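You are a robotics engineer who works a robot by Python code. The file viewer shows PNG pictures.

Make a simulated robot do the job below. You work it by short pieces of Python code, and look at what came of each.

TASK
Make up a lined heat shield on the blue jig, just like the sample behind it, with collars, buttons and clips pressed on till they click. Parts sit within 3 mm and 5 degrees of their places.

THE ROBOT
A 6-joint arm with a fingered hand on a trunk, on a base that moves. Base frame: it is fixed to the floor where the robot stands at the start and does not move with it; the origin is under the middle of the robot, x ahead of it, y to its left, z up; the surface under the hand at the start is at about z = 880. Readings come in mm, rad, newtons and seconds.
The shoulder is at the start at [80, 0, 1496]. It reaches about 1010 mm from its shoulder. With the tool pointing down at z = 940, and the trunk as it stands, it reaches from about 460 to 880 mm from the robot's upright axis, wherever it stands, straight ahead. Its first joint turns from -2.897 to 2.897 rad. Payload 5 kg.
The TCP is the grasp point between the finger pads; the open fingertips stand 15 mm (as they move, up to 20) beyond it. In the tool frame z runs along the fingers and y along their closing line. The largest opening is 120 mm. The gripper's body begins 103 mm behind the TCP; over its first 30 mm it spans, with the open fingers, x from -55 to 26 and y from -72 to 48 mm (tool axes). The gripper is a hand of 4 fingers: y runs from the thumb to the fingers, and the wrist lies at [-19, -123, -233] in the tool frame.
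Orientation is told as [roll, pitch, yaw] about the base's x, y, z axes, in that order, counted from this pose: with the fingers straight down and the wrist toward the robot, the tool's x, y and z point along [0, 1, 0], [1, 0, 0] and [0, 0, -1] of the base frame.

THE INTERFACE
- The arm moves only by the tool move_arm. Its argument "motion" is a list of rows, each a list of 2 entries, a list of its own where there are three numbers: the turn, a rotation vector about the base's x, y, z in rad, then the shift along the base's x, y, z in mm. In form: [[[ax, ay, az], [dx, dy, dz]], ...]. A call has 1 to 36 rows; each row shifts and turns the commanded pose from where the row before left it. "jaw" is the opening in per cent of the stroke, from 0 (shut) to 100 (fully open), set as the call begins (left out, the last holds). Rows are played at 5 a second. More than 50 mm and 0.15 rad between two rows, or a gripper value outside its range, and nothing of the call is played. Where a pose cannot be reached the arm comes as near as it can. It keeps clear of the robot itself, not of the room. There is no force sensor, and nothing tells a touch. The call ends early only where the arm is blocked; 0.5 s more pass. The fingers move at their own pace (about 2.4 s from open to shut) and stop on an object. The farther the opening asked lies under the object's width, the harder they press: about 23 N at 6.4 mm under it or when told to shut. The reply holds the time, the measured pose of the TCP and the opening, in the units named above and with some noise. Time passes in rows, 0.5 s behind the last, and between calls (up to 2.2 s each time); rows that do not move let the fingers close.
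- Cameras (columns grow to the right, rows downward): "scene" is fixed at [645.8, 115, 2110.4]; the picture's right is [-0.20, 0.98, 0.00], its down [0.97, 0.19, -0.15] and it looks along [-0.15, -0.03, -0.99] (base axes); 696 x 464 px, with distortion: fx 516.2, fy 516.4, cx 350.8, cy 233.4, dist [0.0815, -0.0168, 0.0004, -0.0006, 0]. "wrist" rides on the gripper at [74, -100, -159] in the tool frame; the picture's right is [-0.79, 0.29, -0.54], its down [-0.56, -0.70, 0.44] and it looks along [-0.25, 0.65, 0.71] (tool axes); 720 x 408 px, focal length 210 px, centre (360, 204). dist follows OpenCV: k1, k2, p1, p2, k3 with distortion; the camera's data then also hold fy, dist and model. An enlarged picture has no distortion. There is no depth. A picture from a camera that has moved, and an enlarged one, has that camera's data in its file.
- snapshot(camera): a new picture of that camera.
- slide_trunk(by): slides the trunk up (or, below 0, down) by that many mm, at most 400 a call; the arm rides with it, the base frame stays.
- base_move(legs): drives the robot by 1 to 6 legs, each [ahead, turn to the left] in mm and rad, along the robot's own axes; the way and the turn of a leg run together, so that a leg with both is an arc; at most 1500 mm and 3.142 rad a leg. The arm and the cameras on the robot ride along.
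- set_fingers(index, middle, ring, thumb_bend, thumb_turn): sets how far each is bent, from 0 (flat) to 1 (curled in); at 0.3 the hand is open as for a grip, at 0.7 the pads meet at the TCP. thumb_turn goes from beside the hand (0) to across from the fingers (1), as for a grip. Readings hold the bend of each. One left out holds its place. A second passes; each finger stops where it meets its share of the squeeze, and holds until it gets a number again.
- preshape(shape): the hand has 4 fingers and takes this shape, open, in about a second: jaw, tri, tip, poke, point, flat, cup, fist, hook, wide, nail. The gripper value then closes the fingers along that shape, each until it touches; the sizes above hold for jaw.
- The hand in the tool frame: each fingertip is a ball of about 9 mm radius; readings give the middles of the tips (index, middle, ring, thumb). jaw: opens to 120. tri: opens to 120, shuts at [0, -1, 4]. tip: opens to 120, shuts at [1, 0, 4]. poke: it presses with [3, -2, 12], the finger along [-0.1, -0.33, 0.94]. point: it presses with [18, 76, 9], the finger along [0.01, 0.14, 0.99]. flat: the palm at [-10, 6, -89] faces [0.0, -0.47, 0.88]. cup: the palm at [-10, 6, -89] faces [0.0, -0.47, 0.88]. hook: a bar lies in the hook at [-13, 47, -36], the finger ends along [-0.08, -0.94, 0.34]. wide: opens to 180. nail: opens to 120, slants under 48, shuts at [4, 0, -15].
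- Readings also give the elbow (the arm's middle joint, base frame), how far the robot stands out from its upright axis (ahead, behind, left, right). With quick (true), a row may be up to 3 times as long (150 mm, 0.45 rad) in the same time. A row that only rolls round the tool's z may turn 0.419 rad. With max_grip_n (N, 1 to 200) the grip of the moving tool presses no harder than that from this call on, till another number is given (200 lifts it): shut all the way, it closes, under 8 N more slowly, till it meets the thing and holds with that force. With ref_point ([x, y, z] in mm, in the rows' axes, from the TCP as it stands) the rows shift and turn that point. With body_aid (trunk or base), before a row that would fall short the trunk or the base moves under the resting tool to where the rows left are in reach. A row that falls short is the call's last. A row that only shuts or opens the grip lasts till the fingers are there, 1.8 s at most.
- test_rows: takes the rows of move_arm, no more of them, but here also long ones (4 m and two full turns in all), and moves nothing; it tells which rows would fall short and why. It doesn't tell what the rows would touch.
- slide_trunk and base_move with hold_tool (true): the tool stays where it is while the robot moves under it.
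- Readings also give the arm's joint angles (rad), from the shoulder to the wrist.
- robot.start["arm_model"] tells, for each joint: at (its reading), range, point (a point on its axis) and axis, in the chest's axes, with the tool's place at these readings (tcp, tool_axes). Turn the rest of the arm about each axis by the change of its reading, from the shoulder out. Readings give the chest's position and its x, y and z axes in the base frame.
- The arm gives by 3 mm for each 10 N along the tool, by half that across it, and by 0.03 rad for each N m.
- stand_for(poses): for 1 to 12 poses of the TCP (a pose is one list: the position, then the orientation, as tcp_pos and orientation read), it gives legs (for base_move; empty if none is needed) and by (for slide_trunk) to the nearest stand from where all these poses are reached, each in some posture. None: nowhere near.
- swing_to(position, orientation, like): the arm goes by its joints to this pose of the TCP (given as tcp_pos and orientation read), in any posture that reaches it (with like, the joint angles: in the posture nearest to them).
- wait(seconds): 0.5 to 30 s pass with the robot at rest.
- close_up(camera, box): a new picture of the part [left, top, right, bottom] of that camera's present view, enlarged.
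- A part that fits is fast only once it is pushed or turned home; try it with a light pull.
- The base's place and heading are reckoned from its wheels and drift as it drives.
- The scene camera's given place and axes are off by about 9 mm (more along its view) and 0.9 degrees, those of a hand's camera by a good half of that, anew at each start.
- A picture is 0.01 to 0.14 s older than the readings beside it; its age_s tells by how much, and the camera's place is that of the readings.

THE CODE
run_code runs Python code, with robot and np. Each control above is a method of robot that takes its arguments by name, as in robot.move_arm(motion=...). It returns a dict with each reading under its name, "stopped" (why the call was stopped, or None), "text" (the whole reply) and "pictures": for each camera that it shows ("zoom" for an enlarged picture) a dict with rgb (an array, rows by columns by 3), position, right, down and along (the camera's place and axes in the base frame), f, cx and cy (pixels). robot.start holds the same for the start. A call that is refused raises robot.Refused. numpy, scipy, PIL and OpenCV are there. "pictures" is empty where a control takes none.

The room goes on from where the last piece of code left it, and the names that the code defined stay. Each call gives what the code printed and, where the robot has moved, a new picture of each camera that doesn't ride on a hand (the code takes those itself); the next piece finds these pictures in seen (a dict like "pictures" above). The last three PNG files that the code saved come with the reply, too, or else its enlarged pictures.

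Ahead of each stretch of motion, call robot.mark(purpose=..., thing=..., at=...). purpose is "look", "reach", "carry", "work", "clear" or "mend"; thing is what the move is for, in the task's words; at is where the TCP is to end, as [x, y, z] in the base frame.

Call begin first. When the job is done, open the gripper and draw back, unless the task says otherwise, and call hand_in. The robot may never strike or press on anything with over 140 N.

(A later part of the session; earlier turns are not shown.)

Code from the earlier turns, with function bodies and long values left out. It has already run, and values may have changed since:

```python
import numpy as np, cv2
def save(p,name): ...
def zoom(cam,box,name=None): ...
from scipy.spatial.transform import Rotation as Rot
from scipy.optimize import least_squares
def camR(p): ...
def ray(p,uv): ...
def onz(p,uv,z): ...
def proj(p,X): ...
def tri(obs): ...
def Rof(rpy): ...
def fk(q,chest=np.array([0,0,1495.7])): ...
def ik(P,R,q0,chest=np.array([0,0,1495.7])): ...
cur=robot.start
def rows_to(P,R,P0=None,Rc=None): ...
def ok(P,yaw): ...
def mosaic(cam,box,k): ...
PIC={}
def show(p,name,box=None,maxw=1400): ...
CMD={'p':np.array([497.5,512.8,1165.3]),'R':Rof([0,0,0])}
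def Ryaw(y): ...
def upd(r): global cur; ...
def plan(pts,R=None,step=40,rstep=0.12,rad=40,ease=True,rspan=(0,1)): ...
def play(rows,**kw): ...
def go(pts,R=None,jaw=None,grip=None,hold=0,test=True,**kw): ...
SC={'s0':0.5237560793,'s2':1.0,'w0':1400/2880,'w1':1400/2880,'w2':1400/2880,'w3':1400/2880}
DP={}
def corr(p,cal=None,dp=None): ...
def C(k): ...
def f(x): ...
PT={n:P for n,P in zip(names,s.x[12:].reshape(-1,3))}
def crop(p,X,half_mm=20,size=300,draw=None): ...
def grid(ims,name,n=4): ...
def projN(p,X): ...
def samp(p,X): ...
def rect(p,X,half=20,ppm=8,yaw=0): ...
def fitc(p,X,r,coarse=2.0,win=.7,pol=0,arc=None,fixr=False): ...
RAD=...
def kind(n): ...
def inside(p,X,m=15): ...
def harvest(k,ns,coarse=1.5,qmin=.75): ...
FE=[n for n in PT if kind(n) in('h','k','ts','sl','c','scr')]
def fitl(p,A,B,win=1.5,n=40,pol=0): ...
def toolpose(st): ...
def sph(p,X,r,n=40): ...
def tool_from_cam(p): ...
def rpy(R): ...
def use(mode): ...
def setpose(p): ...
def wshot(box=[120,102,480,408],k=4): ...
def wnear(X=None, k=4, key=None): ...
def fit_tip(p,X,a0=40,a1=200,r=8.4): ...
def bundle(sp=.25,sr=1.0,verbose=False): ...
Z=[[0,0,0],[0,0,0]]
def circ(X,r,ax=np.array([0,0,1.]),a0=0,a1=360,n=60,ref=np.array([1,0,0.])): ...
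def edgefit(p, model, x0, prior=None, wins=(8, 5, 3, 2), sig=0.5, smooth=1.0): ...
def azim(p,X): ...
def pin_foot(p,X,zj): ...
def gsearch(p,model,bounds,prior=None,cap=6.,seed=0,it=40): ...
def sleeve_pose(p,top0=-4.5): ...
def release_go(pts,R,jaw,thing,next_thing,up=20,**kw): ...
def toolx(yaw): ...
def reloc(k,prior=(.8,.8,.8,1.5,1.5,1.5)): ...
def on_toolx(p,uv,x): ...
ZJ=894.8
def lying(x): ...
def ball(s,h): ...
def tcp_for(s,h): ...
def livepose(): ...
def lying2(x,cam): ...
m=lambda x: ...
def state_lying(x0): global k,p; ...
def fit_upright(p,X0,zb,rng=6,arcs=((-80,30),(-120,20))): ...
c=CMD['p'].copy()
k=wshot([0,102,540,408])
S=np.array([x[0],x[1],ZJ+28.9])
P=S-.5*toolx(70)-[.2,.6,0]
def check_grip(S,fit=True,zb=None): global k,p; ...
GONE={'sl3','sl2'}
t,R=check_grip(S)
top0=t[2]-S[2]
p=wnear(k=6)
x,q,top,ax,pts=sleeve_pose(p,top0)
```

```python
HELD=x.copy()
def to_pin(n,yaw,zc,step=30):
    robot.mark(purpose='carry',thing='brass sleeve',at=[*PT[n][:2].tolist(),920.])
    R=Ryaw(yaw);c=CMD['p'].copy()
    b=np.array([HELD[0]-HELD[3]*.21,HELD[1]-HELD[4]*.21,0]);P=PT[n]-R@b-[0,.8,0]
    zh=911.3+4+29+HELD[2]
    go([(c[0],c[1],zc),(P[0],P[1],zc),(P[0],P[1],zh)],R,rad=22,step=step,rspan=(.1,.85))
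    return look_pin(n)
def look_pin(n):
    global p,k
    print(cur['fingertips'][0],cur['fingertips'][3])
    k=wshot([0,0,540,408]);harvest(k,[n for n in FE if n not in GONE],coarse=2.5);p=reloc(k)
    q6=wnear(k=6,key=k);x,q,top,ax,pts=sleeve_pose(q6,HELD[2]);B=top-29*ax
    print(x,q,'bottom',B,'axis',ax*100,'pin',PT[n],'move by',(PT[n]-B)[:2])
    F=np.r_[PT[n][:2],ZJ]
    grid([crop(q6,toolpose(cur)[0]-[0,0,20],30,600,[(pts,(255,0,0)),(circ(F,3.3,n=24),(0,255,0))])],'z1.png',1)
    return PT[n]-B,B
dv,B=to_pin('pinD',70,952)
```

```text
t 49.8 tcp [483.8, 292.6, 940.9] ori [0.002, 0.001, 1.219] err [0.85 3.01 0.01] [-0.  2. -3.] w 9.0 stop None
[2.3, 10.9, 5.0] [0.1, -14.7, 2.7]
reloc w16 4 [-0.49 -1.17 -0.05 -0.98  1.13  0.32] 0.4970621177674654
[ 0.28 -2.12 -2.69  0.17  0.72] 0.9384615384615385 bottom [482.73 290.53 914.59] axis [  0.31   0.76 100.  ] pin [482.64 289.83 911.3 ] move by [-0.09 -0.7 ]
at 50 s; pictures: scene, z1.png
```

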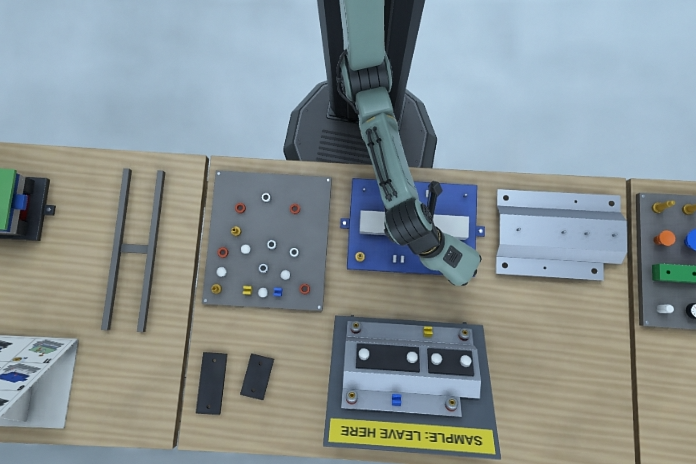

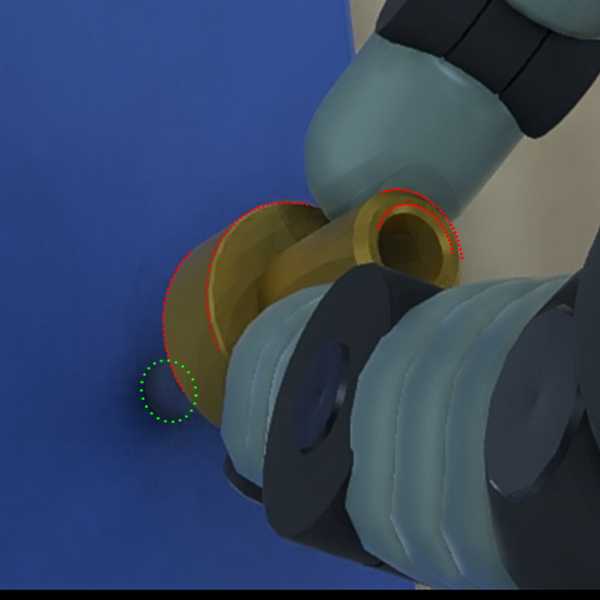

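```python
def seat(n,dxy=(0,0)):
    c=CMD['p'].copy();z=ZJ+29+HELD[2]+.3
    go([(c[0]+dxy[0],c[1]+dxy[1],c[2]-2),(c[0]+dxy[0],c[1]+dxy[1],z)],step=6,rad=1)
    q6=wnear(k=6);x,q,top,ax,pts=sleeve_pose(q6,HELD[2]);print(x,q,'bottom',top-29*ax,'axis',ax*100,PT[n])
    grid([crop(q6,toolpose(cur)[0]-[0,0,15],30,500,[(pts,(255,0,0))])],'z1.png',1)
seat('pinD')
```

```text
t 51.4 tcp [484.0, 290.6, 921.1] ori [0.002, -0.001, 1.219] err [1.05 1.01 0.41] [ 2.  2. -3.] w 9.0 stop None
[-0.05 -1.34 -3.65  2.55 -2.47] 0.8461538461538461 bottom [484.22 289.67 895.76] axis [-3.09 -1.61 99.94] [482.64 289.83 911.3 ]
at 51 s; pictures: scene, z1.png
```

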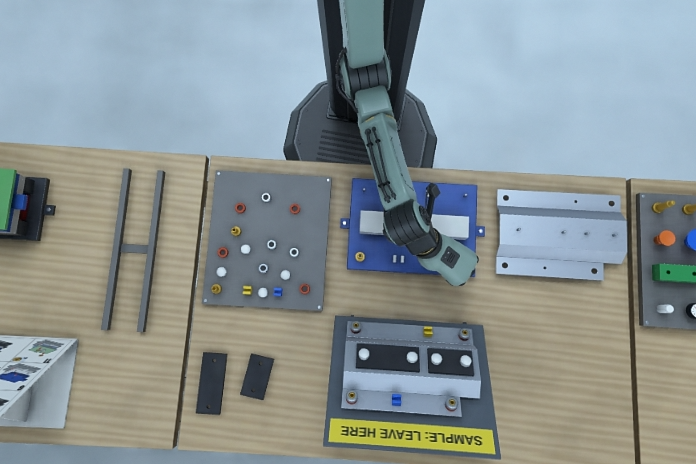

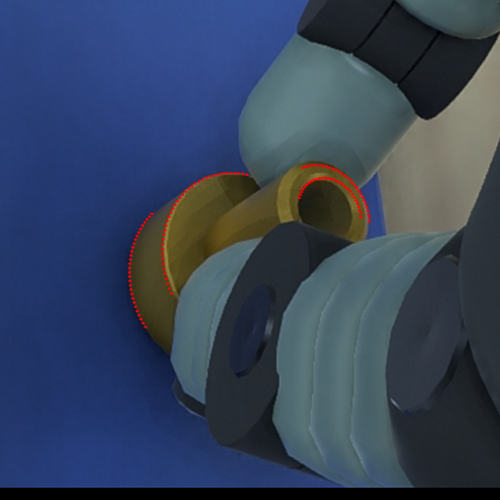

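```python
print(PT['sl1'],PT['sl4'])
def fetch_sleeve(n,yaw,zc):
    S=PT[n];P=S-.7*toolx(yaw)-[.3,.7,0];c=CMD['p'].copy()
    release_go([(c[0],c[1],zc),(P[0],P[1],zc),(P[0],P[1],919.2)],Ryaw(yaw),22,'brass sleeve','brass sleeve',rad=25,step=45,rspan=(.1,.85))
    t,R=check_grip(S)
    x,q,pts=fit_upright(p,S,S[2]-28.9,3,arcs=((-80,0),(-120,-10)));print(x,q,R.T@(np.r_[x,S[2]]-t))
    grid([crop(p,t,35,500,[(pts,(255,0,0))])],'z1.png',1)
    return t[2]-S[2]
top0=fetch_sleeve('sl1',60,962)
```

```text
[ 504.56 -205.99  921.79] [ 644.66 -219.83  921.79]
t 53.1 tcp [483.8, 290.6, 921.2] ori [0.002, -0.001, 1.219] err [0.85 1.01 0.51] [ 2.  2. -3.] w 26.4 stop None
t 56.6 tcp [506.8, -206.6, 917.6] ori [0.001, 0.0, 1.047] err [ 1.94  0.44 -1.6 ] [ 1.  1. -0.] w 26.4 stop None
reloc w17 4 [-0.16  1.31  0.32 -0.19  0.01 -0.02] 0.656000958777933
part in tool [ 1.47 -1.62 -3.88] tips [ 1.  21.7  4.7] [ -0.6 -22.9   2.3]
[ 504.59 -205.88] 0.8 [ 1.5  -1.51 -3.88]
at 57 s; pictures: scene, z1.png
```

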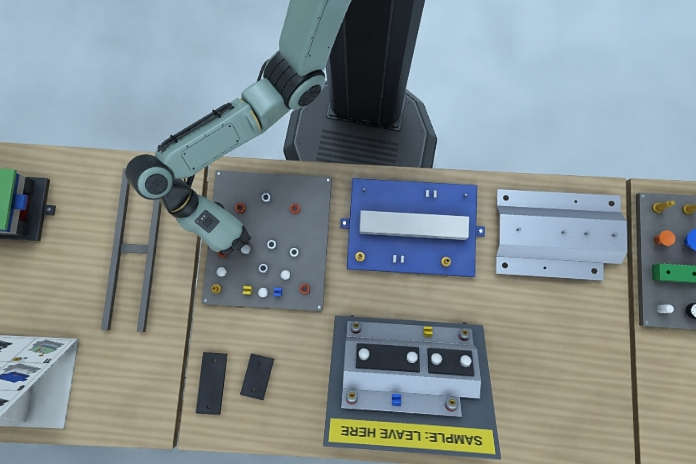

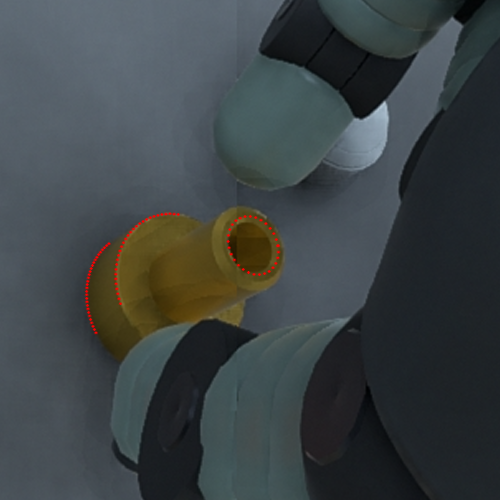

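```python
def grab_sleeve(top0):
    global HELD
    play([Z],jaw=0,max_grip_n=4.5);print(cur['fingertips'])
    q6=wnear(k=6);x,q,top,ax,pts=sleeve_pose(q6,top0);print(x,q,'axis',ax*100);HELD=x.copy()
    assert 8<cur['width']<13 and q>.7
GONE.add('sl1')
grab_sleeve(top0)
dv,B=to_pin('pinB',65,975,step=32)
```

```text
t 57.9 tcp [506.9, -206.4, 917.5] ori [-0.001, 0.0, 1.047] err [ 2.04  0.64 -1.7 ] [-1. -1. -0.] w 7.2 stop None
[[2.2, 11.1, 4.1], [-10.8, -3.4, -59.7], [-33.8, -8.4, -68.1], [0.7, -14.8, 2.7]]
[ 1.1  -0.99 -4.13 -1.34 -0.06] 0.8846153846153846 axis [ 1.04 -0.67 99.99]
Traceback (most recent call last):
  File "code50", line 8, in <module>
    grab_sleeve(top0)
    ~~~~~~~~~~~^^^^^^
  File "code50", line 6, in grab_sleeve
    assert 8<cur['width']<13 and q>.7
           ^^^^^^^^^^^^^^^^^^^^^^^^^^
AssertionError
at 58 s; pictures: scene, 512_zoom.png
```

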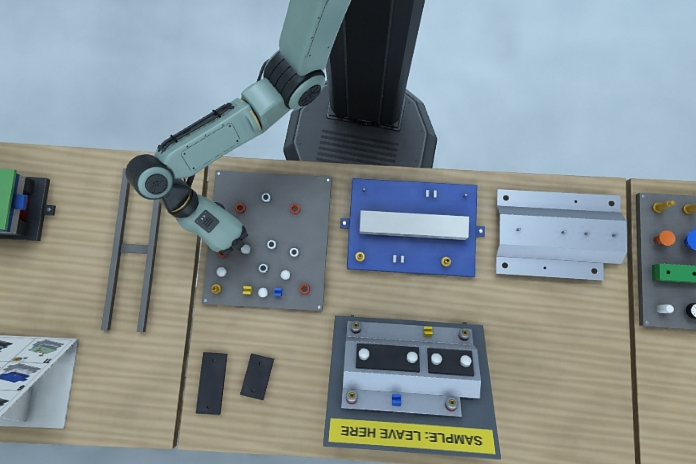

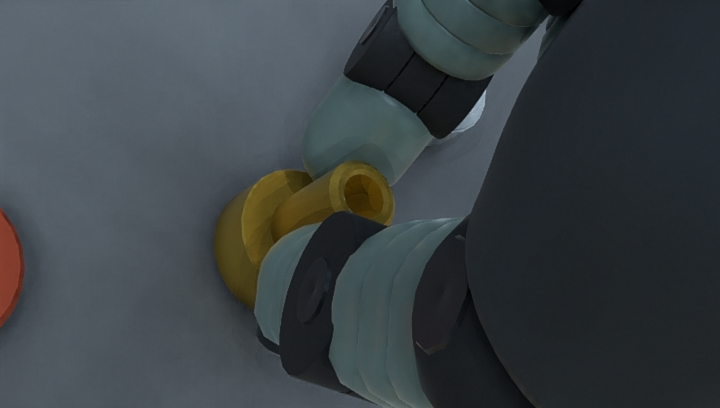

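```python
def grab_sleeve(top0):
    global HELD
    play([Z],jaw=0,max_grip_n=4.5);print(cur['fingertips'])
    q6=wnear(k=6);x,q,top,ax,pts=sleeve_pose(q6,top0);print(x,q,'axis',ax*100);HELD=x.copy()
    assert 5<cur['width']<13 and q>.7
dv,B=to_pin('pinB',65,975,step=32)
```

```text
t 62.8 tcp [321.2, 308.2, 942.1] ori [0.002, 0.003, 1.13] err [0.4  0.11 1.93] [-2.  3. -4.] w 4.8 stop None
[2.2, 11.1, 4.1] [0.0, -13.9, 4.0]
reloc w18 1 [ 0.04 -0.32 -0.23 -0.35  0.05 -0.12] 0.1134092539126641
[ 1.07 -1.37 -3.86 -0.21  0.1 ] 0.8615384615384616 bottom [319.52 307.37 916.97] axis [  0.54   0.19 100.  ] pin [319.14 308.59 911.3 ] move by [-0.38  1.22]
at 63 s; pictures: scene, z1.png
```

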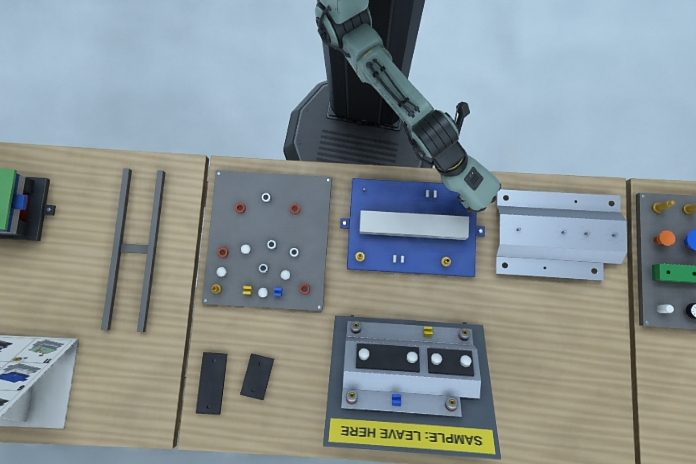

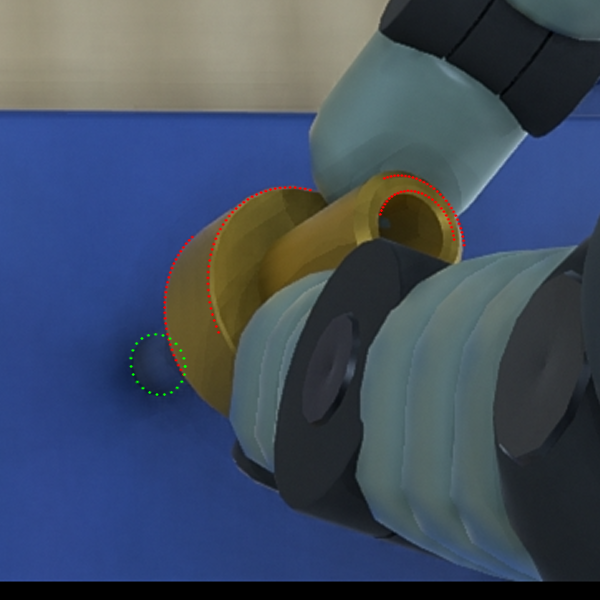

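```python
seat('pinB',(-.5,.8))
```

```text
t 64.2 tcp [320.7, 310.4, 920.2] ori [0.002, 0.003, 1.13] err [0.4  1.51 0.23] [-2.  3. -4.] w 4.7 stop None
[ 1.01 -1.16 -4.13  2.18 -0.01] 0.8846153846153846 bottom [319.61 309.55 895.34] axis [-1.66  1.11 99.98] [319.14 308.59 911.3 ]
at 64 s; pictures: scene, z1.png
```

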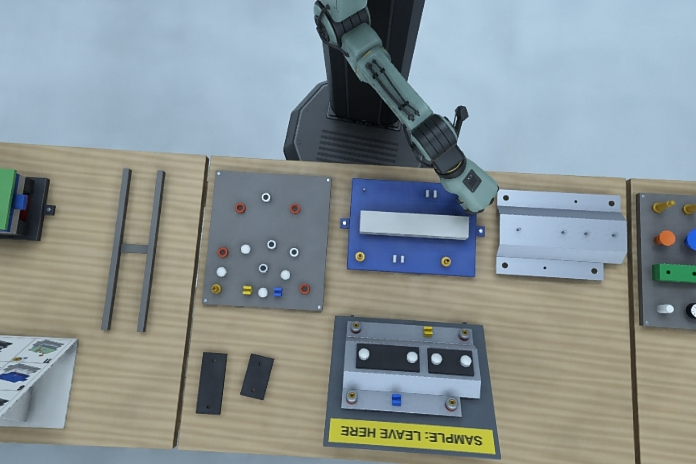

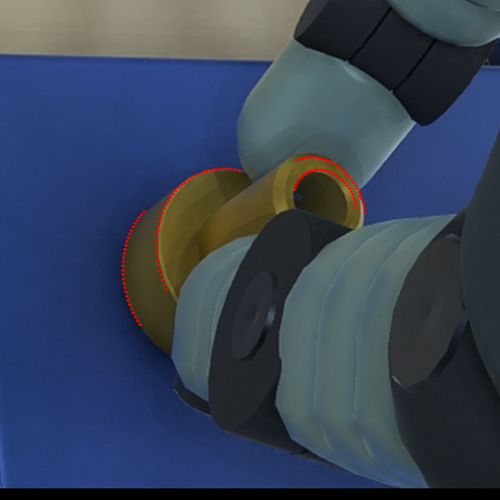

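```python
top0=fetch_sleeve('sl4',55,965)
```

```text
t 66.0 tcp [321.0, 310.4, 919.1] ori [0.002, 0.003, 1.13] err [ 0.7   1.51 -0.87] [-2.  3. -4.] w 25.9 stop None
t 70.1 tcp [642.0, -221.8, 917.6] ori [0.003, 0.003, 0.96] err [-2.93 -0.87 -1.6 ] [-1.  4.  0.] w 26.0 stop None
reloc w19 2 [ 0.67  1.15 -0.12  0.53 -0.29 -0.34] 0.5688190272579163
part in tool [-1.12  1.73 -4.27] tips [ 0.1 22.7  5. ] [  1.  -22.8   3.6]
[ 644.94 -219.8 ] 0.8111111111111111 [-1.33  1.92 -4.27]
at 70 s; pictures: scene, z1.png
```

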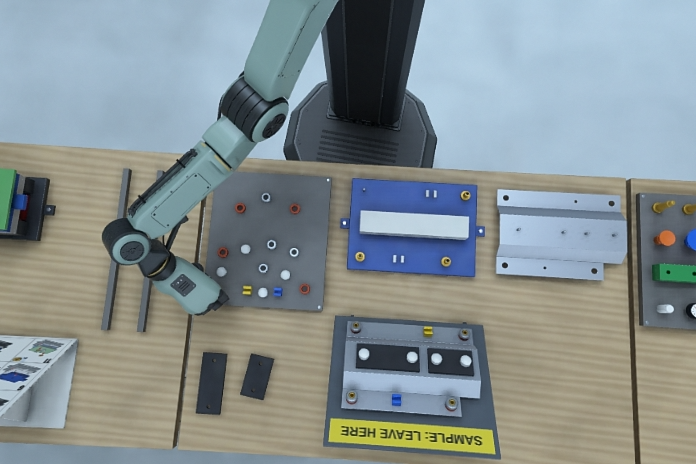

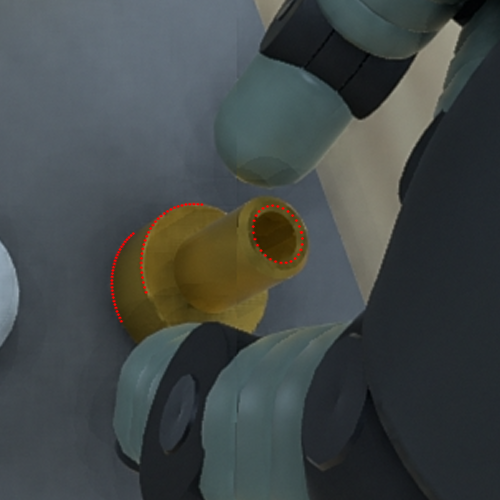

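```python
def grab_sleeve(top0,dtool=None):
    global HELD
    rows=[Z] if dtool is None else [[[0,0,0],(CMD['R']@np.r_[dtool,0]).tolist()],Z]
    play(rows,jaw=0,max_grip_n=4.5);print(cur['fingertips'])
    q6=wnear(k=6);x,q,top,ax,pts=sleeve_pose(q6,top0);print(x,q,'axis',ax*100);HELD=x.copy()
    assert 4<cur['width']<13 and q>.7
GONE.add('sl4')
grab_sleeve(top0,[-1.8,2.2])
dv,B=to_pin('pinA',85,960,step=32)
```

```text
t 70.9 tcp [645.4, -221.0, 917.2] ori [0.003, 0.003, 0.96] err [-2.27 -0.84 -2.  ] [-1.  4.  0.] w 7.8 stop None
[[2.0, 12.8, 5.3], [-10.5, -5.3, -55.9], [-32.9, -8.3, -65.9], [0.3, -16.3, 3.6]]
[ 0.75 -1.21 -4.21 -0.68 -2.32] 0.8461538461538461 axis [-0.36 -2.21 99.97]
Traceback (most recent call last):
  File "code54", line 10, in <module>
    dv,B=to_pin('pinA',85,960,step=32)
         ~~~~~~^^^^^^^^^^^^^^^^^^^^^^^
  File "code47", line 8, in to_pin
    go([(c[0],c[1],zc),(P[0],P[1],zc),(P[0],P[1],zh)],R,rad=22,step=step,rspan=(.1,.85))
    ~~^^^^^^^^^^^^^^^^^^^^^^^^^^^^^^^^^^^^^^^^^^^^^^^^^^^^^^^^^^^^^^^^^^^^^^^^^^^^^^^^^^
  File "code12", line 42, in go
    if 'every row' not in t: raise RuntimeError(t)
                             ^^^^^^^^^^^^^^^^^^^^^
RuntimeError: would fall short: row 13 (row 13: joint 5 at its end (1 is at the shoulder); short by 10.0 mm and 0.017 rad; another posture of the arm reaches the last pose; with body_aid the robot looks for a place from which the rows are in reach)
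fingertips at the last pose, as now bent (base frame): [[349.0, 83.0, 934.0], [361.0, 65.0, 996.0], [383.0, 60.0, 1006.0], [349.0, 54.0, 936.0]]
at 71 s; pictures: scene, 545_zoom.png
```

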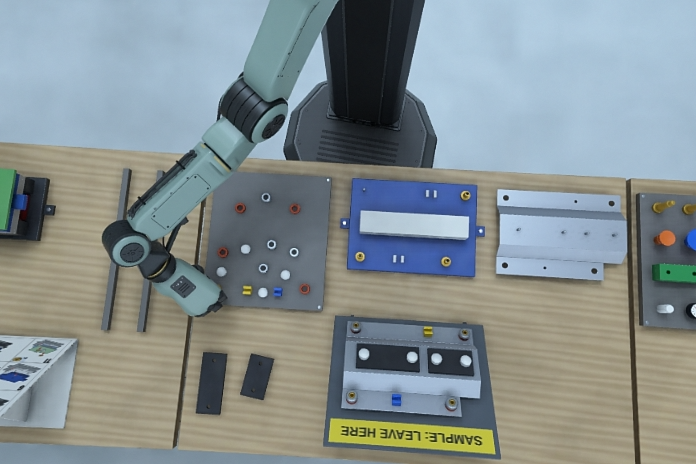

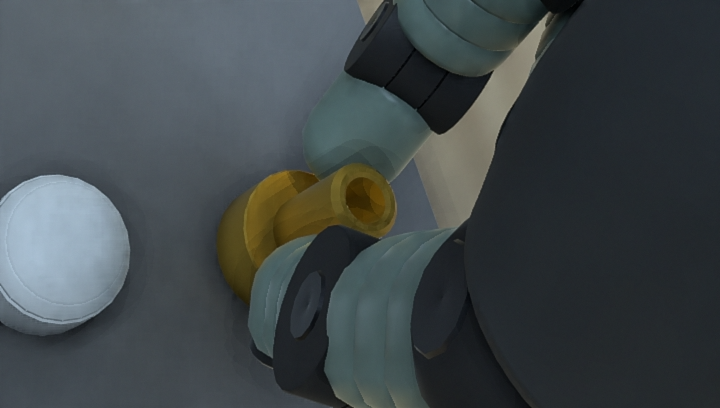

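```python
def tst(rows):
    t=robot.test_rows(motion=rows)['text'];return 'OK' if 'every row' in t else t[:110]
c=CMD['p'].copy();P=PT['pinA']
for yaw in (68,72,76,80):
  for zc in (950,):
    rows=plan([(c[0],c[1],zc),(P[0],P[1],zc),(P[0],P[1],915)],Ryaw(yaw),rad=22,step=32,rspan=(.1,.85))
    print(yaw,zc,tst(rows))
for dz in (0,65):
  for z in (910,950,975):
    print(dz,z,[ (y,round(ik(np.array([350,71,z]),Ryaw(y),cur['joint angles'],np.array([0,0,1495.7+dz]))[0][5],2)) for y in (70,80,90,97)])
```

```text
68 950 would fall short: row 15, 16, 17 (row 15: the arm would meet the robot's body; short by 8.0 mm and 0.0 rad; th
72 950 would fall short: row 16, 17 (row 16: the arm would meet the robot's body; short by 11.0 mm and 0.0 rad; the l
76 950 OK
80 950 OK
0 910 [(70, np.float64(-1.68)), (80, np.float64(-1.79)), (90, np.float64(-1.89)), (97, np.float64(-1.96))]
0 950 [(70, np.float64(-1.78)), (80, np.float64(-1.89)), (90, np.float64(-1.99)), (97, np.float64(-2.01))]
0 975 [(70, np.float64(-1.85)), (80, np.float64(-1.95)), (90, np.float64(-2.01)), (97, np.float64(-2.01))]
65 910 [(70, np.float64(-1.53)), (80, np.float64(-1.64)), (90, np.float64(-1.74)), (97, np.float64(-1.81))]
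65 950 [(70, np.float64(-1.62)), (80, np.float64(-1.73)), (90, np.float64(-1.83)), (97, np.float64(-1.9))]
65 975 [(70, np.float64(-1.68)), (80, np.float64(-1.79)), (90, np.float64(-1.89)), (97, np.float64(-1.96))]
at 71 s; pictures: scene
```

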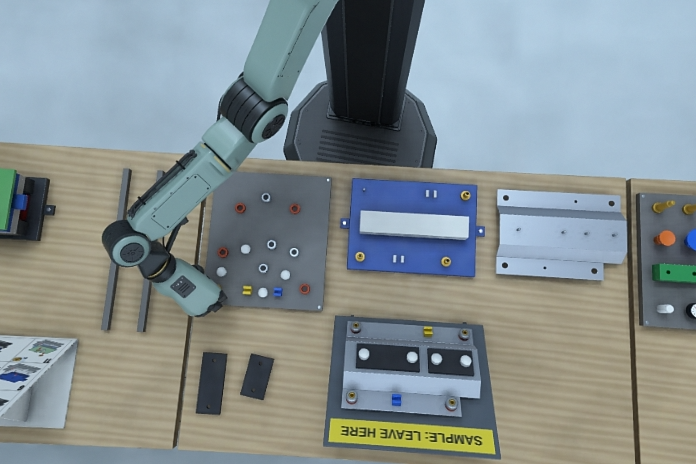

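```python
dv,B=to_pin('pinA',78,950,step=32)
```

```text
t 74.8 tcp [352.0, 70.4, 940.8] ori [0.0, -0.001, 1.365] err [ 0.76 -0.48  0.71] [ 1. -0.  4.] w 2.9 stop None
[1.9, 10.5, 5.5] [0.1, -16.1, 4.3]
reloc w20 2 [ 0.08 -0.32 -0.6  -0.31  0.14 -1.6 ] 0.9676926406969718
[ 0.83 -2.48 -3.74  1.71  3.83] 0.8769230769230769 bottom [350.87  67.32 915.55] axis [-0.91  3.99 99.92] pin [350.22  71.16 911.3 ] move by [-0.66  3.84]
at 75 s; pictures: scene, z1.png
```

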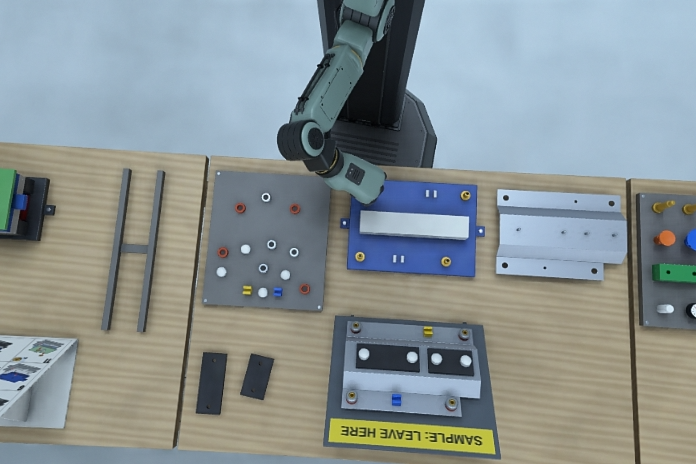

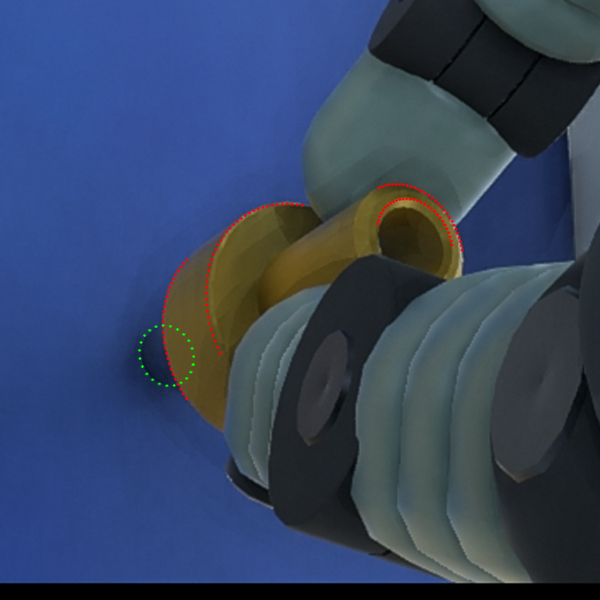

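```python
seat('pinA',(-.5,3.2))
```

```text
t 76.6 tcp [350.2, 73.8, 919.5] ori [0.0, -0.001, 1.365] err [-0.54 -0.28 -0.39] [ 1. -0.  4.] w 2.8 stop None
[ 0.49 -2.04 -4.13  3.3   3.92] 0.9076923076923077 bottom [349.8   71.01 894.65] axis [-2.45  4.41 99.87] [350.22  71.16 911.3 ]
at 77 s; pictures: scene, z1.png
```

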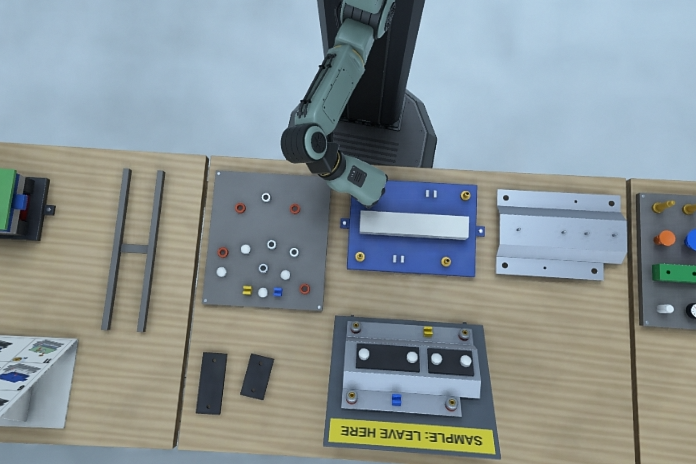

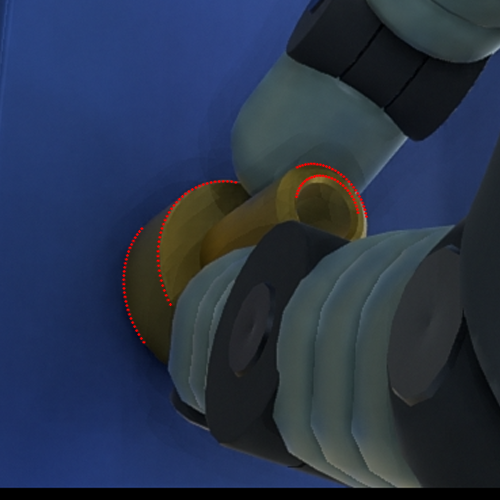

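```python
s2=C('s2');w1=C('w1');w2=C('w2');sw=1400/2880
ey=PT['h3']-PT['h1'];ey[2]=0;ey/=np.linalg.norm(ey);ex=np.array([ey[1],-ey[0],0]);O=PT['h1'].copy()
print('yaw',np.degrees(np.arctan2(ex[1],ex[0])),O)
def sf(X): d=np.array(X)-O;return np.array([d@ex,d@ey,d[2]])
for n in ['h2','h3','h4','k1','k2']: print(n,sf(PT[n]))
cs={'c1':{'s2':(87,55),'w1':(245,744),'w2':(317,199)},'c2':{'s2':(78,556),'w1':(568,469),'w2':(603,247)},
 'b1':{'s2':(85,152),'w1':(342,663),'w2':(393,212)},'t1':{'s2':(101,202),'w1':(391,615),'w2':(438,192)},'t2':{'s2':(98,381),'w1':(503,522),'w2':(541,213)},'b2':{'s2':(80,454),'w1':(528,504),'w2':(562,242)},
 'c4':{'s2':(700,593),'w1':(356,243)},'t2e':{'s2':(835,425),'w1':(192,190)},'b2e':{'s2':(803,495),'w1':(249,211)},
 'st1':{'s2':(216,290),'w1':(406,510),'w2':(487,149)},'st2':{'s2':(481,306),'w1':(277,373),'w2':(467,65)},'st3':{'s2':(614,314),'w1':(211,305),'w2':(458,28)},'st4':{'s2':(774,323),'w1':(128,220)}}
for n,d in cs.items():
    X,e=tri([(C(k),np.array(v)/SC[k]) for k,v in d.items()]);print(n,sf(X),np.round(e,1));
    if n[:2]=='st':PT[n]=X
print(sf(onz(s2,(795,95),O[2])),sf(onz(s2,(832,243),O[2]+30)))
grid([crop(C(k),PT[n]-[0,0,8],14,330) for n in['st1','st2'] for k in ['s2','w1','w2','w18']],'z1.png',4)
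```

```text
yaw 7.467825163716358 [306.95 402.7  902.43]
h2 [159.81  -0.02  -0.11]
h3 [  0.   239.47  -0.06]
h4 [159.7  199.62  -0.16]
k1 [  0.04 159.64   0.03]
k2 [159.74  89.88  -0.07]
c1 [-19.39 -19.31   0.02] [0.4 0.3 0.2]
c2 [179.27 -18.94   0.1 ] [0.7 0.3 0.7]
b1 [ 19.8  -19.71   0.36] [0.1 0.2 0.1]
t1 [ 45.15 -18.99  24.68] [0.8 0.7 0.1]
t2 [114.46 -19.36  24.99] [0.3 0.9 0.8]
b2 [139.96 -19.32  -1.13] [0.3 0.3 0.2]
c4 [179.45 219.09   0.11] [0. 0.]
t2e [115.1  258.74  25.98] [0.3 0.3]
b2e [138.74 258.74   2.54] [0.9 0.9]
st1 [79.41 19.75 39.92] [0.4 0.4 0.3]
st2 [ 79.7  120.45  38.94] [0.3 0.5 0.2]
st3 [ 79.53 170.33  38.83] [0.1 0.5 0.4]
st4 [ 79.47 229.83  40.  ] [0.1 0.1]
[-19.73 258.91   0.  ] [ 45.35 257.13  30.  ]
at 77 s; pictures: z1.png
```

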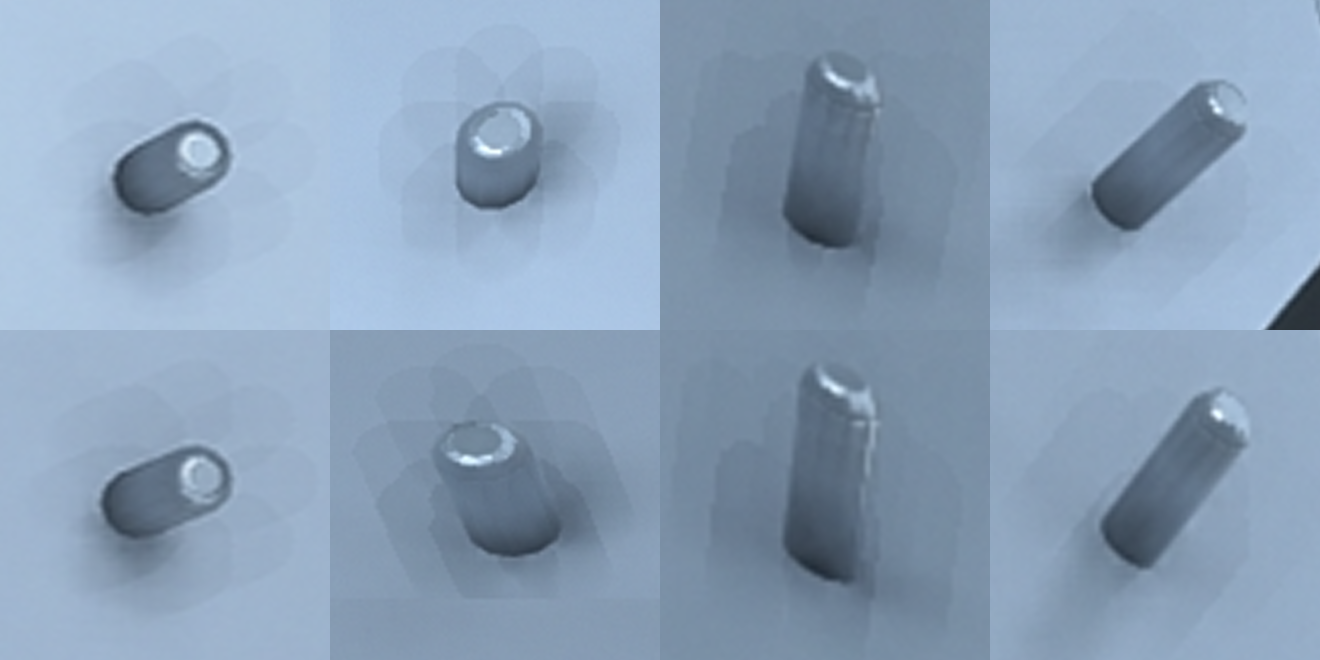

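```python
SH=dict(O=O.copy(),ex=ex.copy(),ey=ey.copy())
for n,yy in zip(['st1','st2','st3','st4'],[20,120,170,230]):
    o=fitc(s2,O+79.85*ex+yy*.998*ey+[0,0,39.7],1.5,coarse=1.2,pol=1);print(n,sf(o['X']),o['r'],o['q']);PT[n]=o['X']
G=(PT['st2']+PT['st3'])/2;print(G)
YS=97.47;c=CMD['p'].copy()
pts=[(c[0],c[1],950),(365,250,975),(G[0],G[1],975),(G[0],G[1],962)]
print(tst(plan(pts,Ryaw(YS),rad=25,step=45,rspan=(.15,.8))))
robot.mark(purpose='clear',thing='brass sleeve',at=[c[0],c[1],950.])
play([Z],jaw=22)
robot.mark(purpose='reach',thing='heat shield',at=[G[0],G[1],942.])
go(pts,Ryaw(YS),rad=25,step=45,rspan=(.15,.8),jaw=58)
print(cur['fingertips'])
k=wshot([0,0,540,408]);ims=harvest(k,[n for n in FE if n not in GONE],coarse=2.5);p=reloc(k)
t,R=toolpose(cur);print(R.T@(PT['st2']-t),R.T@(PT['st3']-t))
sJ=mosaic('scene',[340,170,490,285],6);sc=corr(sJ)
for n in 'ABCD':
    o=fitc(sc,[*PT['pin'+n][:2],ZJ+28.9],4.1,pol=-1)
    if o: print(n,o['X'],o['X']-PT['pin'+n],o['r'],o['q']);PT['T'+n]=o['X']
show(PIC[k],'z1.png');show(sJ,'z2.png')
```

```text
st1 [79.4  20.27 39.7 ] 1.5483383179678782 0.9722222222222223
st2 [ 79.53 120.07  39.7 ] 1.6790053154393054 0.7638888888888888
st3 [ 79.58 169.95  39.7 ] 1.676072315642688 0.7361111111111112
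st4 [ 79.59 229.83  39.7 ] 1.6761870805036612 0.75
[366.98 556.82 942.13]
OK
t 78.3 tcp [350.2, 73.8, 919.5] ori [0.0, -0.001, 1.365] err [-0.54 -0.28 -0.39] [ 1. -0.  4.] w 26.5 stop None
t 81.7 tcp [366.9, 557.1, 960.0] ori [-0.001, 0.005, 1.699] err [-0.08  0.28 -2.  ] [-5. -2. -2.] w 69.8 stop None
[[-0.2, 43.8, 5.4], [-12.8, -3.0, -56.2], [-32.9, -9.4, -66.1], [-0.4, -45.6, 4.8]]
reloc w21 3 [-0.22 -1.15  0.49 -0.2   0.48 -0.9 ] 0.3700235440216678
[ -0.05 -25.14  17.99] [ 0.   24.74 17.74]
A [350.32  71.52 923.7 ] [ 0.11  0.37 12.4 ] 4.165383924108185 1.0
B [319.16 309.06 923.7 ] [ 0.02  0.47 12.4 ] 4.126019684962654 0.7777777777777777
C [509.03  91.9  923.7 ] [ 0.45 -0.06 12.4 ] 4.144788370713536 1.0
D [482.43 289.92 923.7 ] [-0.21  0.09 12.4 ] 4.163529584985396 0.9861111111111112
at 82 s; pictures: scene, z1.png, z2.png
```

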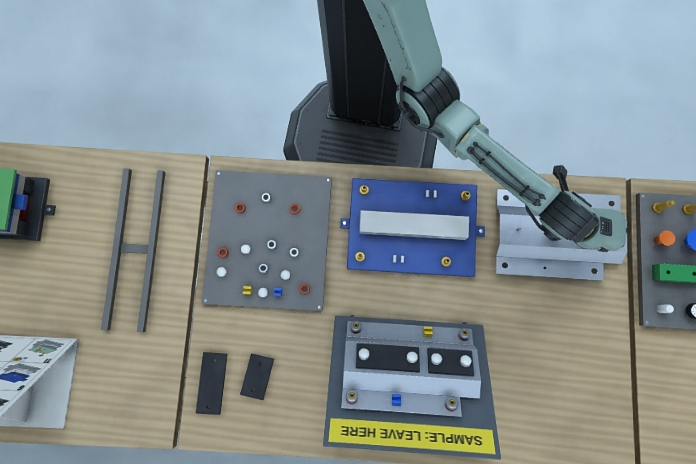

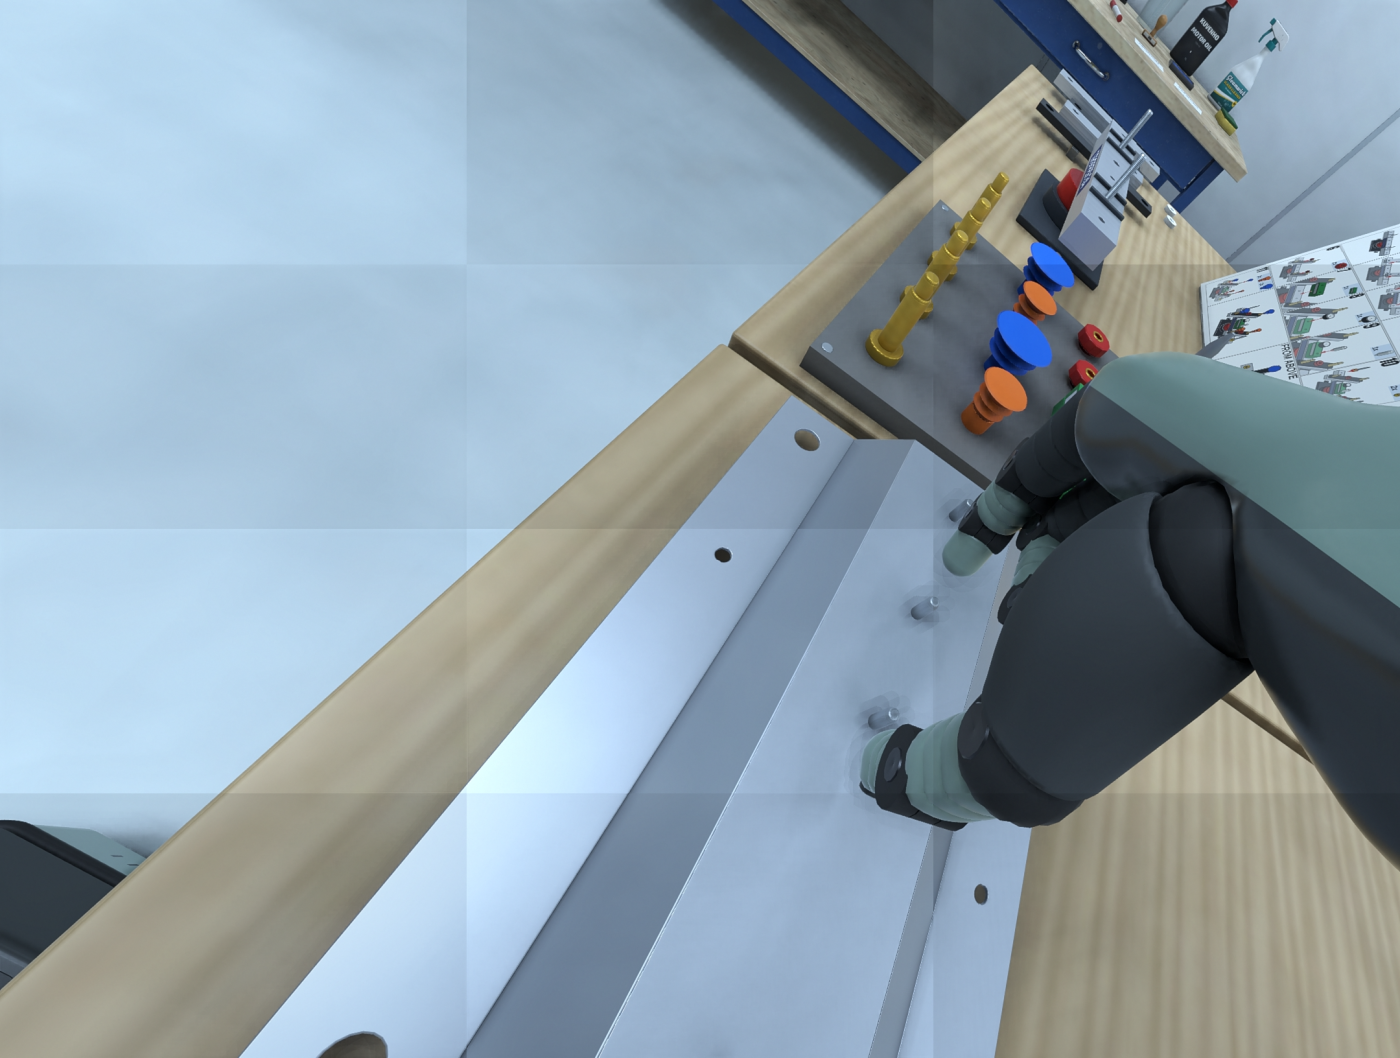

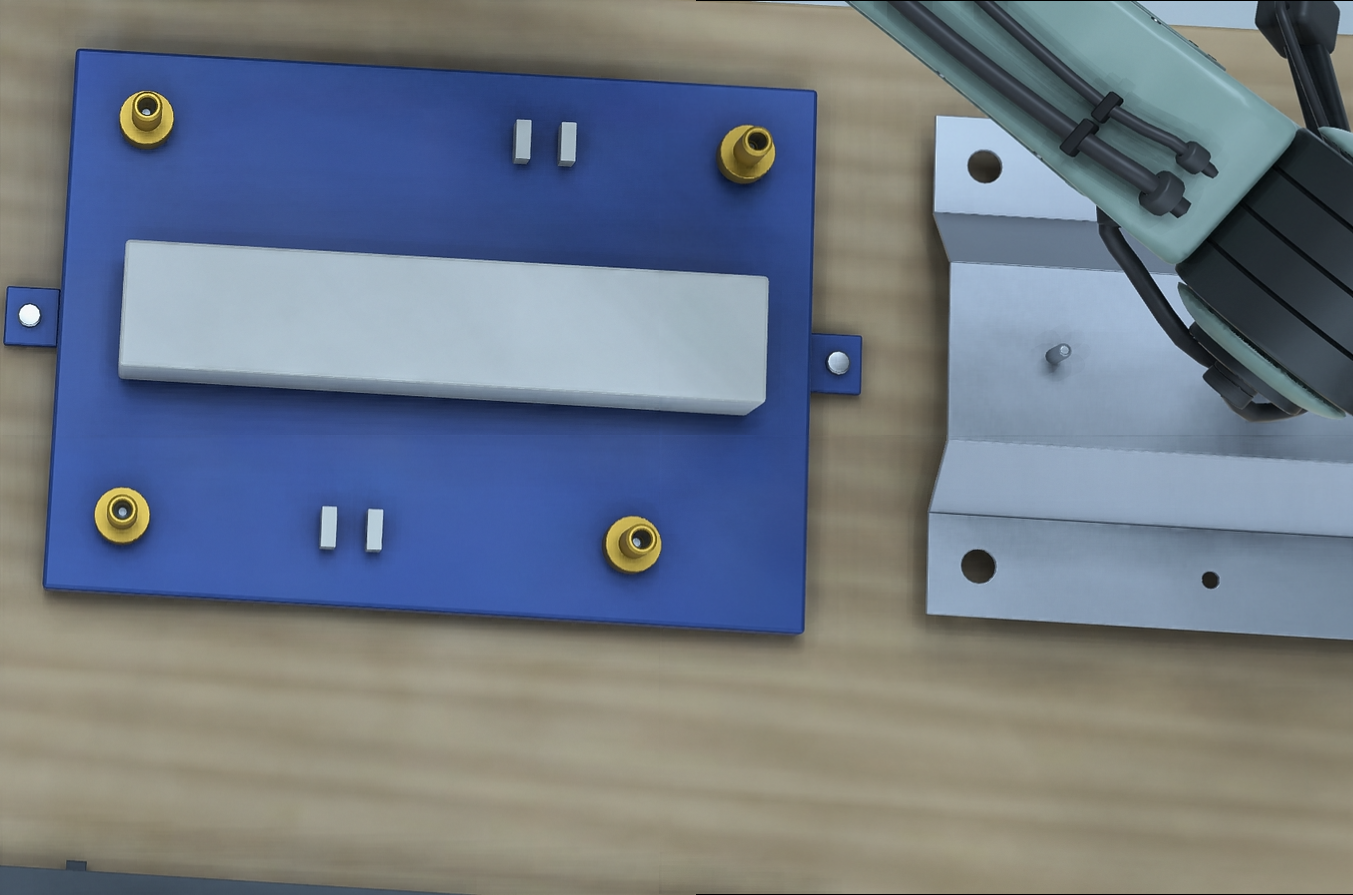

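```python
go([(G[0]-.1,G[1],944.0)],step=10)
k=wshot([180,102,540,408]);harvest(k,['h1','h2','h3','h4','k1','k2'],coarse=2.5);p=reloc(k)
t,R=toolpose(cur);d=DP[k];t=t+d[:3]+np.cross(d[3:]/1000,t-p['position']);print(t,R.T@(PT['st2']-t),R.T@(PT['st3']-t))
ok_=abs((R.T@(PT['st2']-t))[0])<1.2 and 940.5<t[2]<943.5
if ok_:
    play([Z],jaw=0,max_grip_n=14);print(cur['fingertips'])
q=wnear(k=3);grid([crop(q,toolpose(cur)[0],55,700)],'z1.png',1)
```

```text
t 82.6 tcp [367.3, 556.3, 943.7] ori [-0.001, 0.005, 1.699] err [ 0.42 -0.52 -0.3 ] [-5. -2. -2.] w 69.8 stop None
reloc w22 3 [-0.76 -0.32 -0.23  0.03  1.11 -0.57] 0.36482926797646087
[366.43 555.96 943.41] [ -0.68 -24.15   1.4 ] [-0.63 25.74  1.15]
t 83.9 tcp [367.3, 556.3, 943.5] ori [-0.001, 0.005, 1.699] err [ 0.42 -0.52 -0.5 ] [-5. -2. -2.] w 52.6 stop None
[[0.1, 34.0, 5.0], [-11.7, -4.3, -56.6], [-32.8, -8.0, -66.6], [0.5, -36.3, 2.9]]
at 84 s; pictures: scene, z1.png
```

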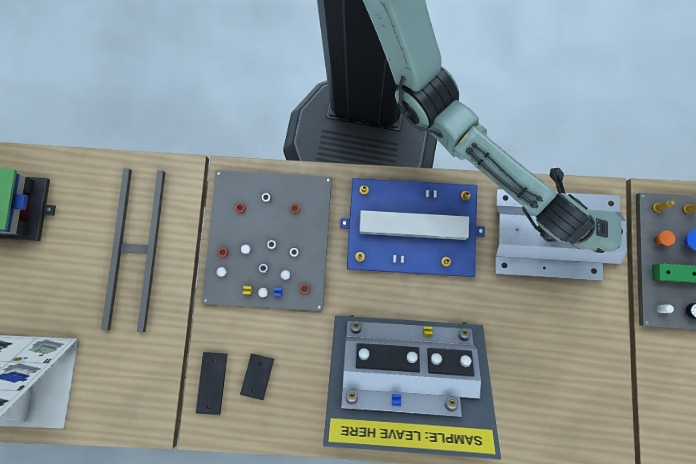

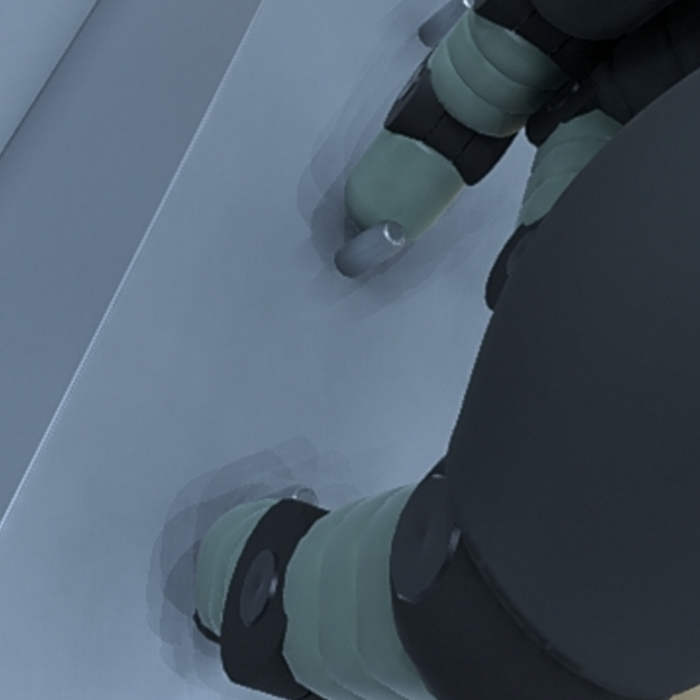

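```python
play([[[0,0,0],[0.3,0.2,-3.0]],Z],jaw=0,max_grip_n=1)
print(cur['fingertips'])
play([Z,Z],jaw=0,max_grip_n=15)
print(cur['fingertips'],livepose())
q=wnear(k=3);grid([crop(q,toolpose(cur)[0],55,700)],'z1.png',1)
```

```text
t 84.8 tcp [367.3, 556.3, 943.5] ori [-0.003, -0.001, 1.698] err [ 0.12 -0.72  2.5 ] [ 1. -3. -3.] w 51.2 stop None
[[0.1, 34.0, 5.0], [-12.1, -4.3, -64.9], [-31.7, -6.4, -74.0], [0.2, -35.9, 4.5]]
t 85.7 tcp [367.0, 556.1, 943.4] ori [-0.001, -0.001, 1.698] err [-0.18 -0.92  2.4 ] [ 1. -1. -3.] w 49.2 stop None
[[-0.6, 33.3, 4.8], [-11.5, -4.6, -67.1], [-33.2, -7.1, -76.0], [-0.4, -34.9, 2.6]] [367.38 555.55 943.09]
at 86 s; pictures: scene, z1.png
```

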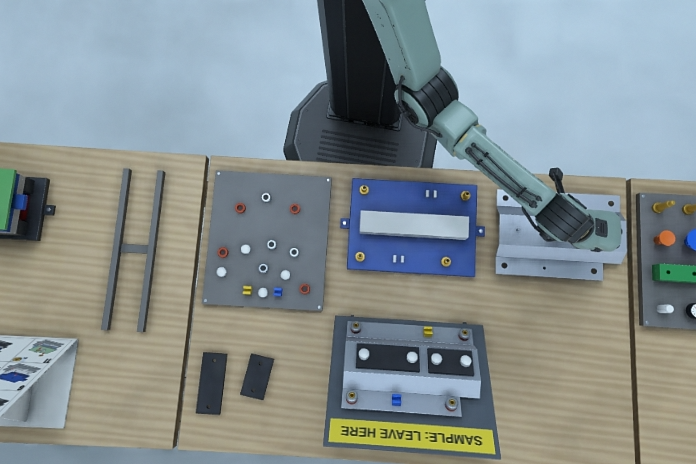

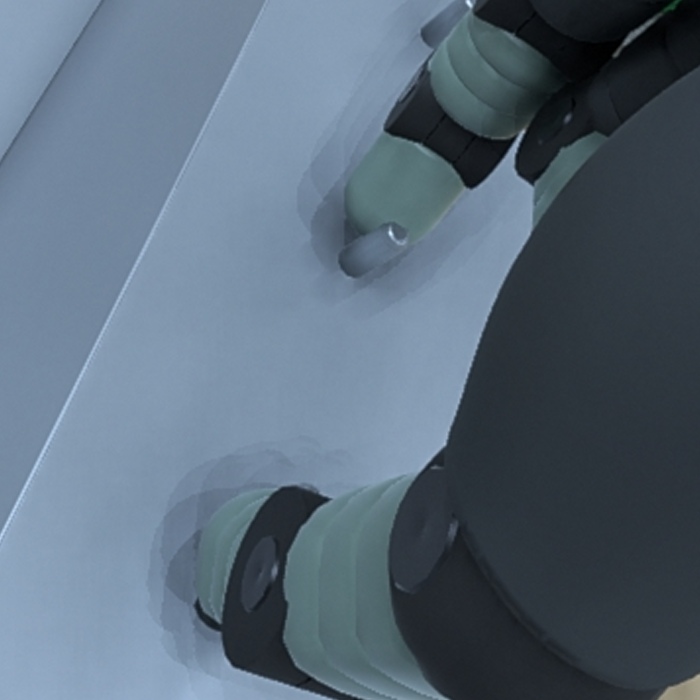

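```python
SM={n:sf(PT[n]) for n in ['h1','h2','h3','h4','k1','k2','st1','st2','st3','st4']}
for n in SM:
    if n[0] in 'hk': SM[n][2]=0
RS0=np.array([ex,ey,[0,0,1.]]).T
def sh_pts(x):
    R=Rot.from_rotvec(x[3:]/1000).as_matrix()@RS0;c=np.array([79.8,145,0])
    return {n:x[:3]+R@(v-c) for n,v in SM.items()},R
def fit_shield(cams,x0,coarse=3,names_=('h1','h2','h3','h4','k1','k2'),show_=True,qmin=.6):
    x=np.array(x0,float)
    for it in range(2):
        P,R=sh_pts(x);ob=[];ims=[]
        for j,p in enumerate(cams):
            for n in names_:
                if not inside(p,P[n],20):continue
                r0=RAD[kind(n)][0]
                o=fitc(p,P[n],r0,coarse=coarse if it==0 else .8,pol=0 if it else -1,win=.5)
                if o is None or o['q']<qmin or abs(o['r']-r0)>.3:continue
                ob.append((p,n,o['uv']))
                im=crop(p,o['X'],16,220,[(o['E'][::2],(255,0,0))]);cv2.putText(im,f"{n} {p['cam']} {o['r']:.1f} {o['q']:.1f}",(2,14),0,.5,(0,255,0));ims.append(im)
        def f(y):
            P,R=sh_pts(y);return np.concatenate([(y-x0)/[5,5,3,30,30,30]]+[(projN(p,P[n])-uv)/.6 for p,n,uv in ob])
        s=least_squares(f,x,loss='soft_l1',f_scale=2);x=s.x
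    print('shield',x,len(ob),'res',np.abs(s.fun[6:]).max().round(1),'sd',np.sqrt(np.diag(np.linalg.inv(s.jac.T@s.jac))))
    if show_:grid(ims,'z2.png',5)
    return x
xs0=np.r_[O+RS0@[79.8,145,0],0,0,0]
k=wshot([0,102,540,408]);p=corr(PIC[k])
xs=fit_shield([p],xs0);P,Rs=sh_pts(xs);t,R=toolpose(cur)
print([R.T@(P[n]-t) for n in('st2','st3')],cur['fingertips'][0],cur['fingertips'][3])
X=t+R@cur['fingertips'][0];Xc,r,c,E=fit_tip(p,X,a0=110,a1=200);print(r,c)
```

```text
shield [368.51 556.37 902.87  -0.4    1.21   0.05] 3 res 0.0 sd [0.2  0.18 0.21 6.91 8.25 2.9 ]
[array([ -1.39, -24.85,   0.8 ]), array([-1.28, 25.03,  0.86])] [-0.6, 33.3, 4.8] [-0.4, -34.9, 2.6]
3.943389220146771 [-5.57  0.42]
at 86 s; pictures: z2.png
```

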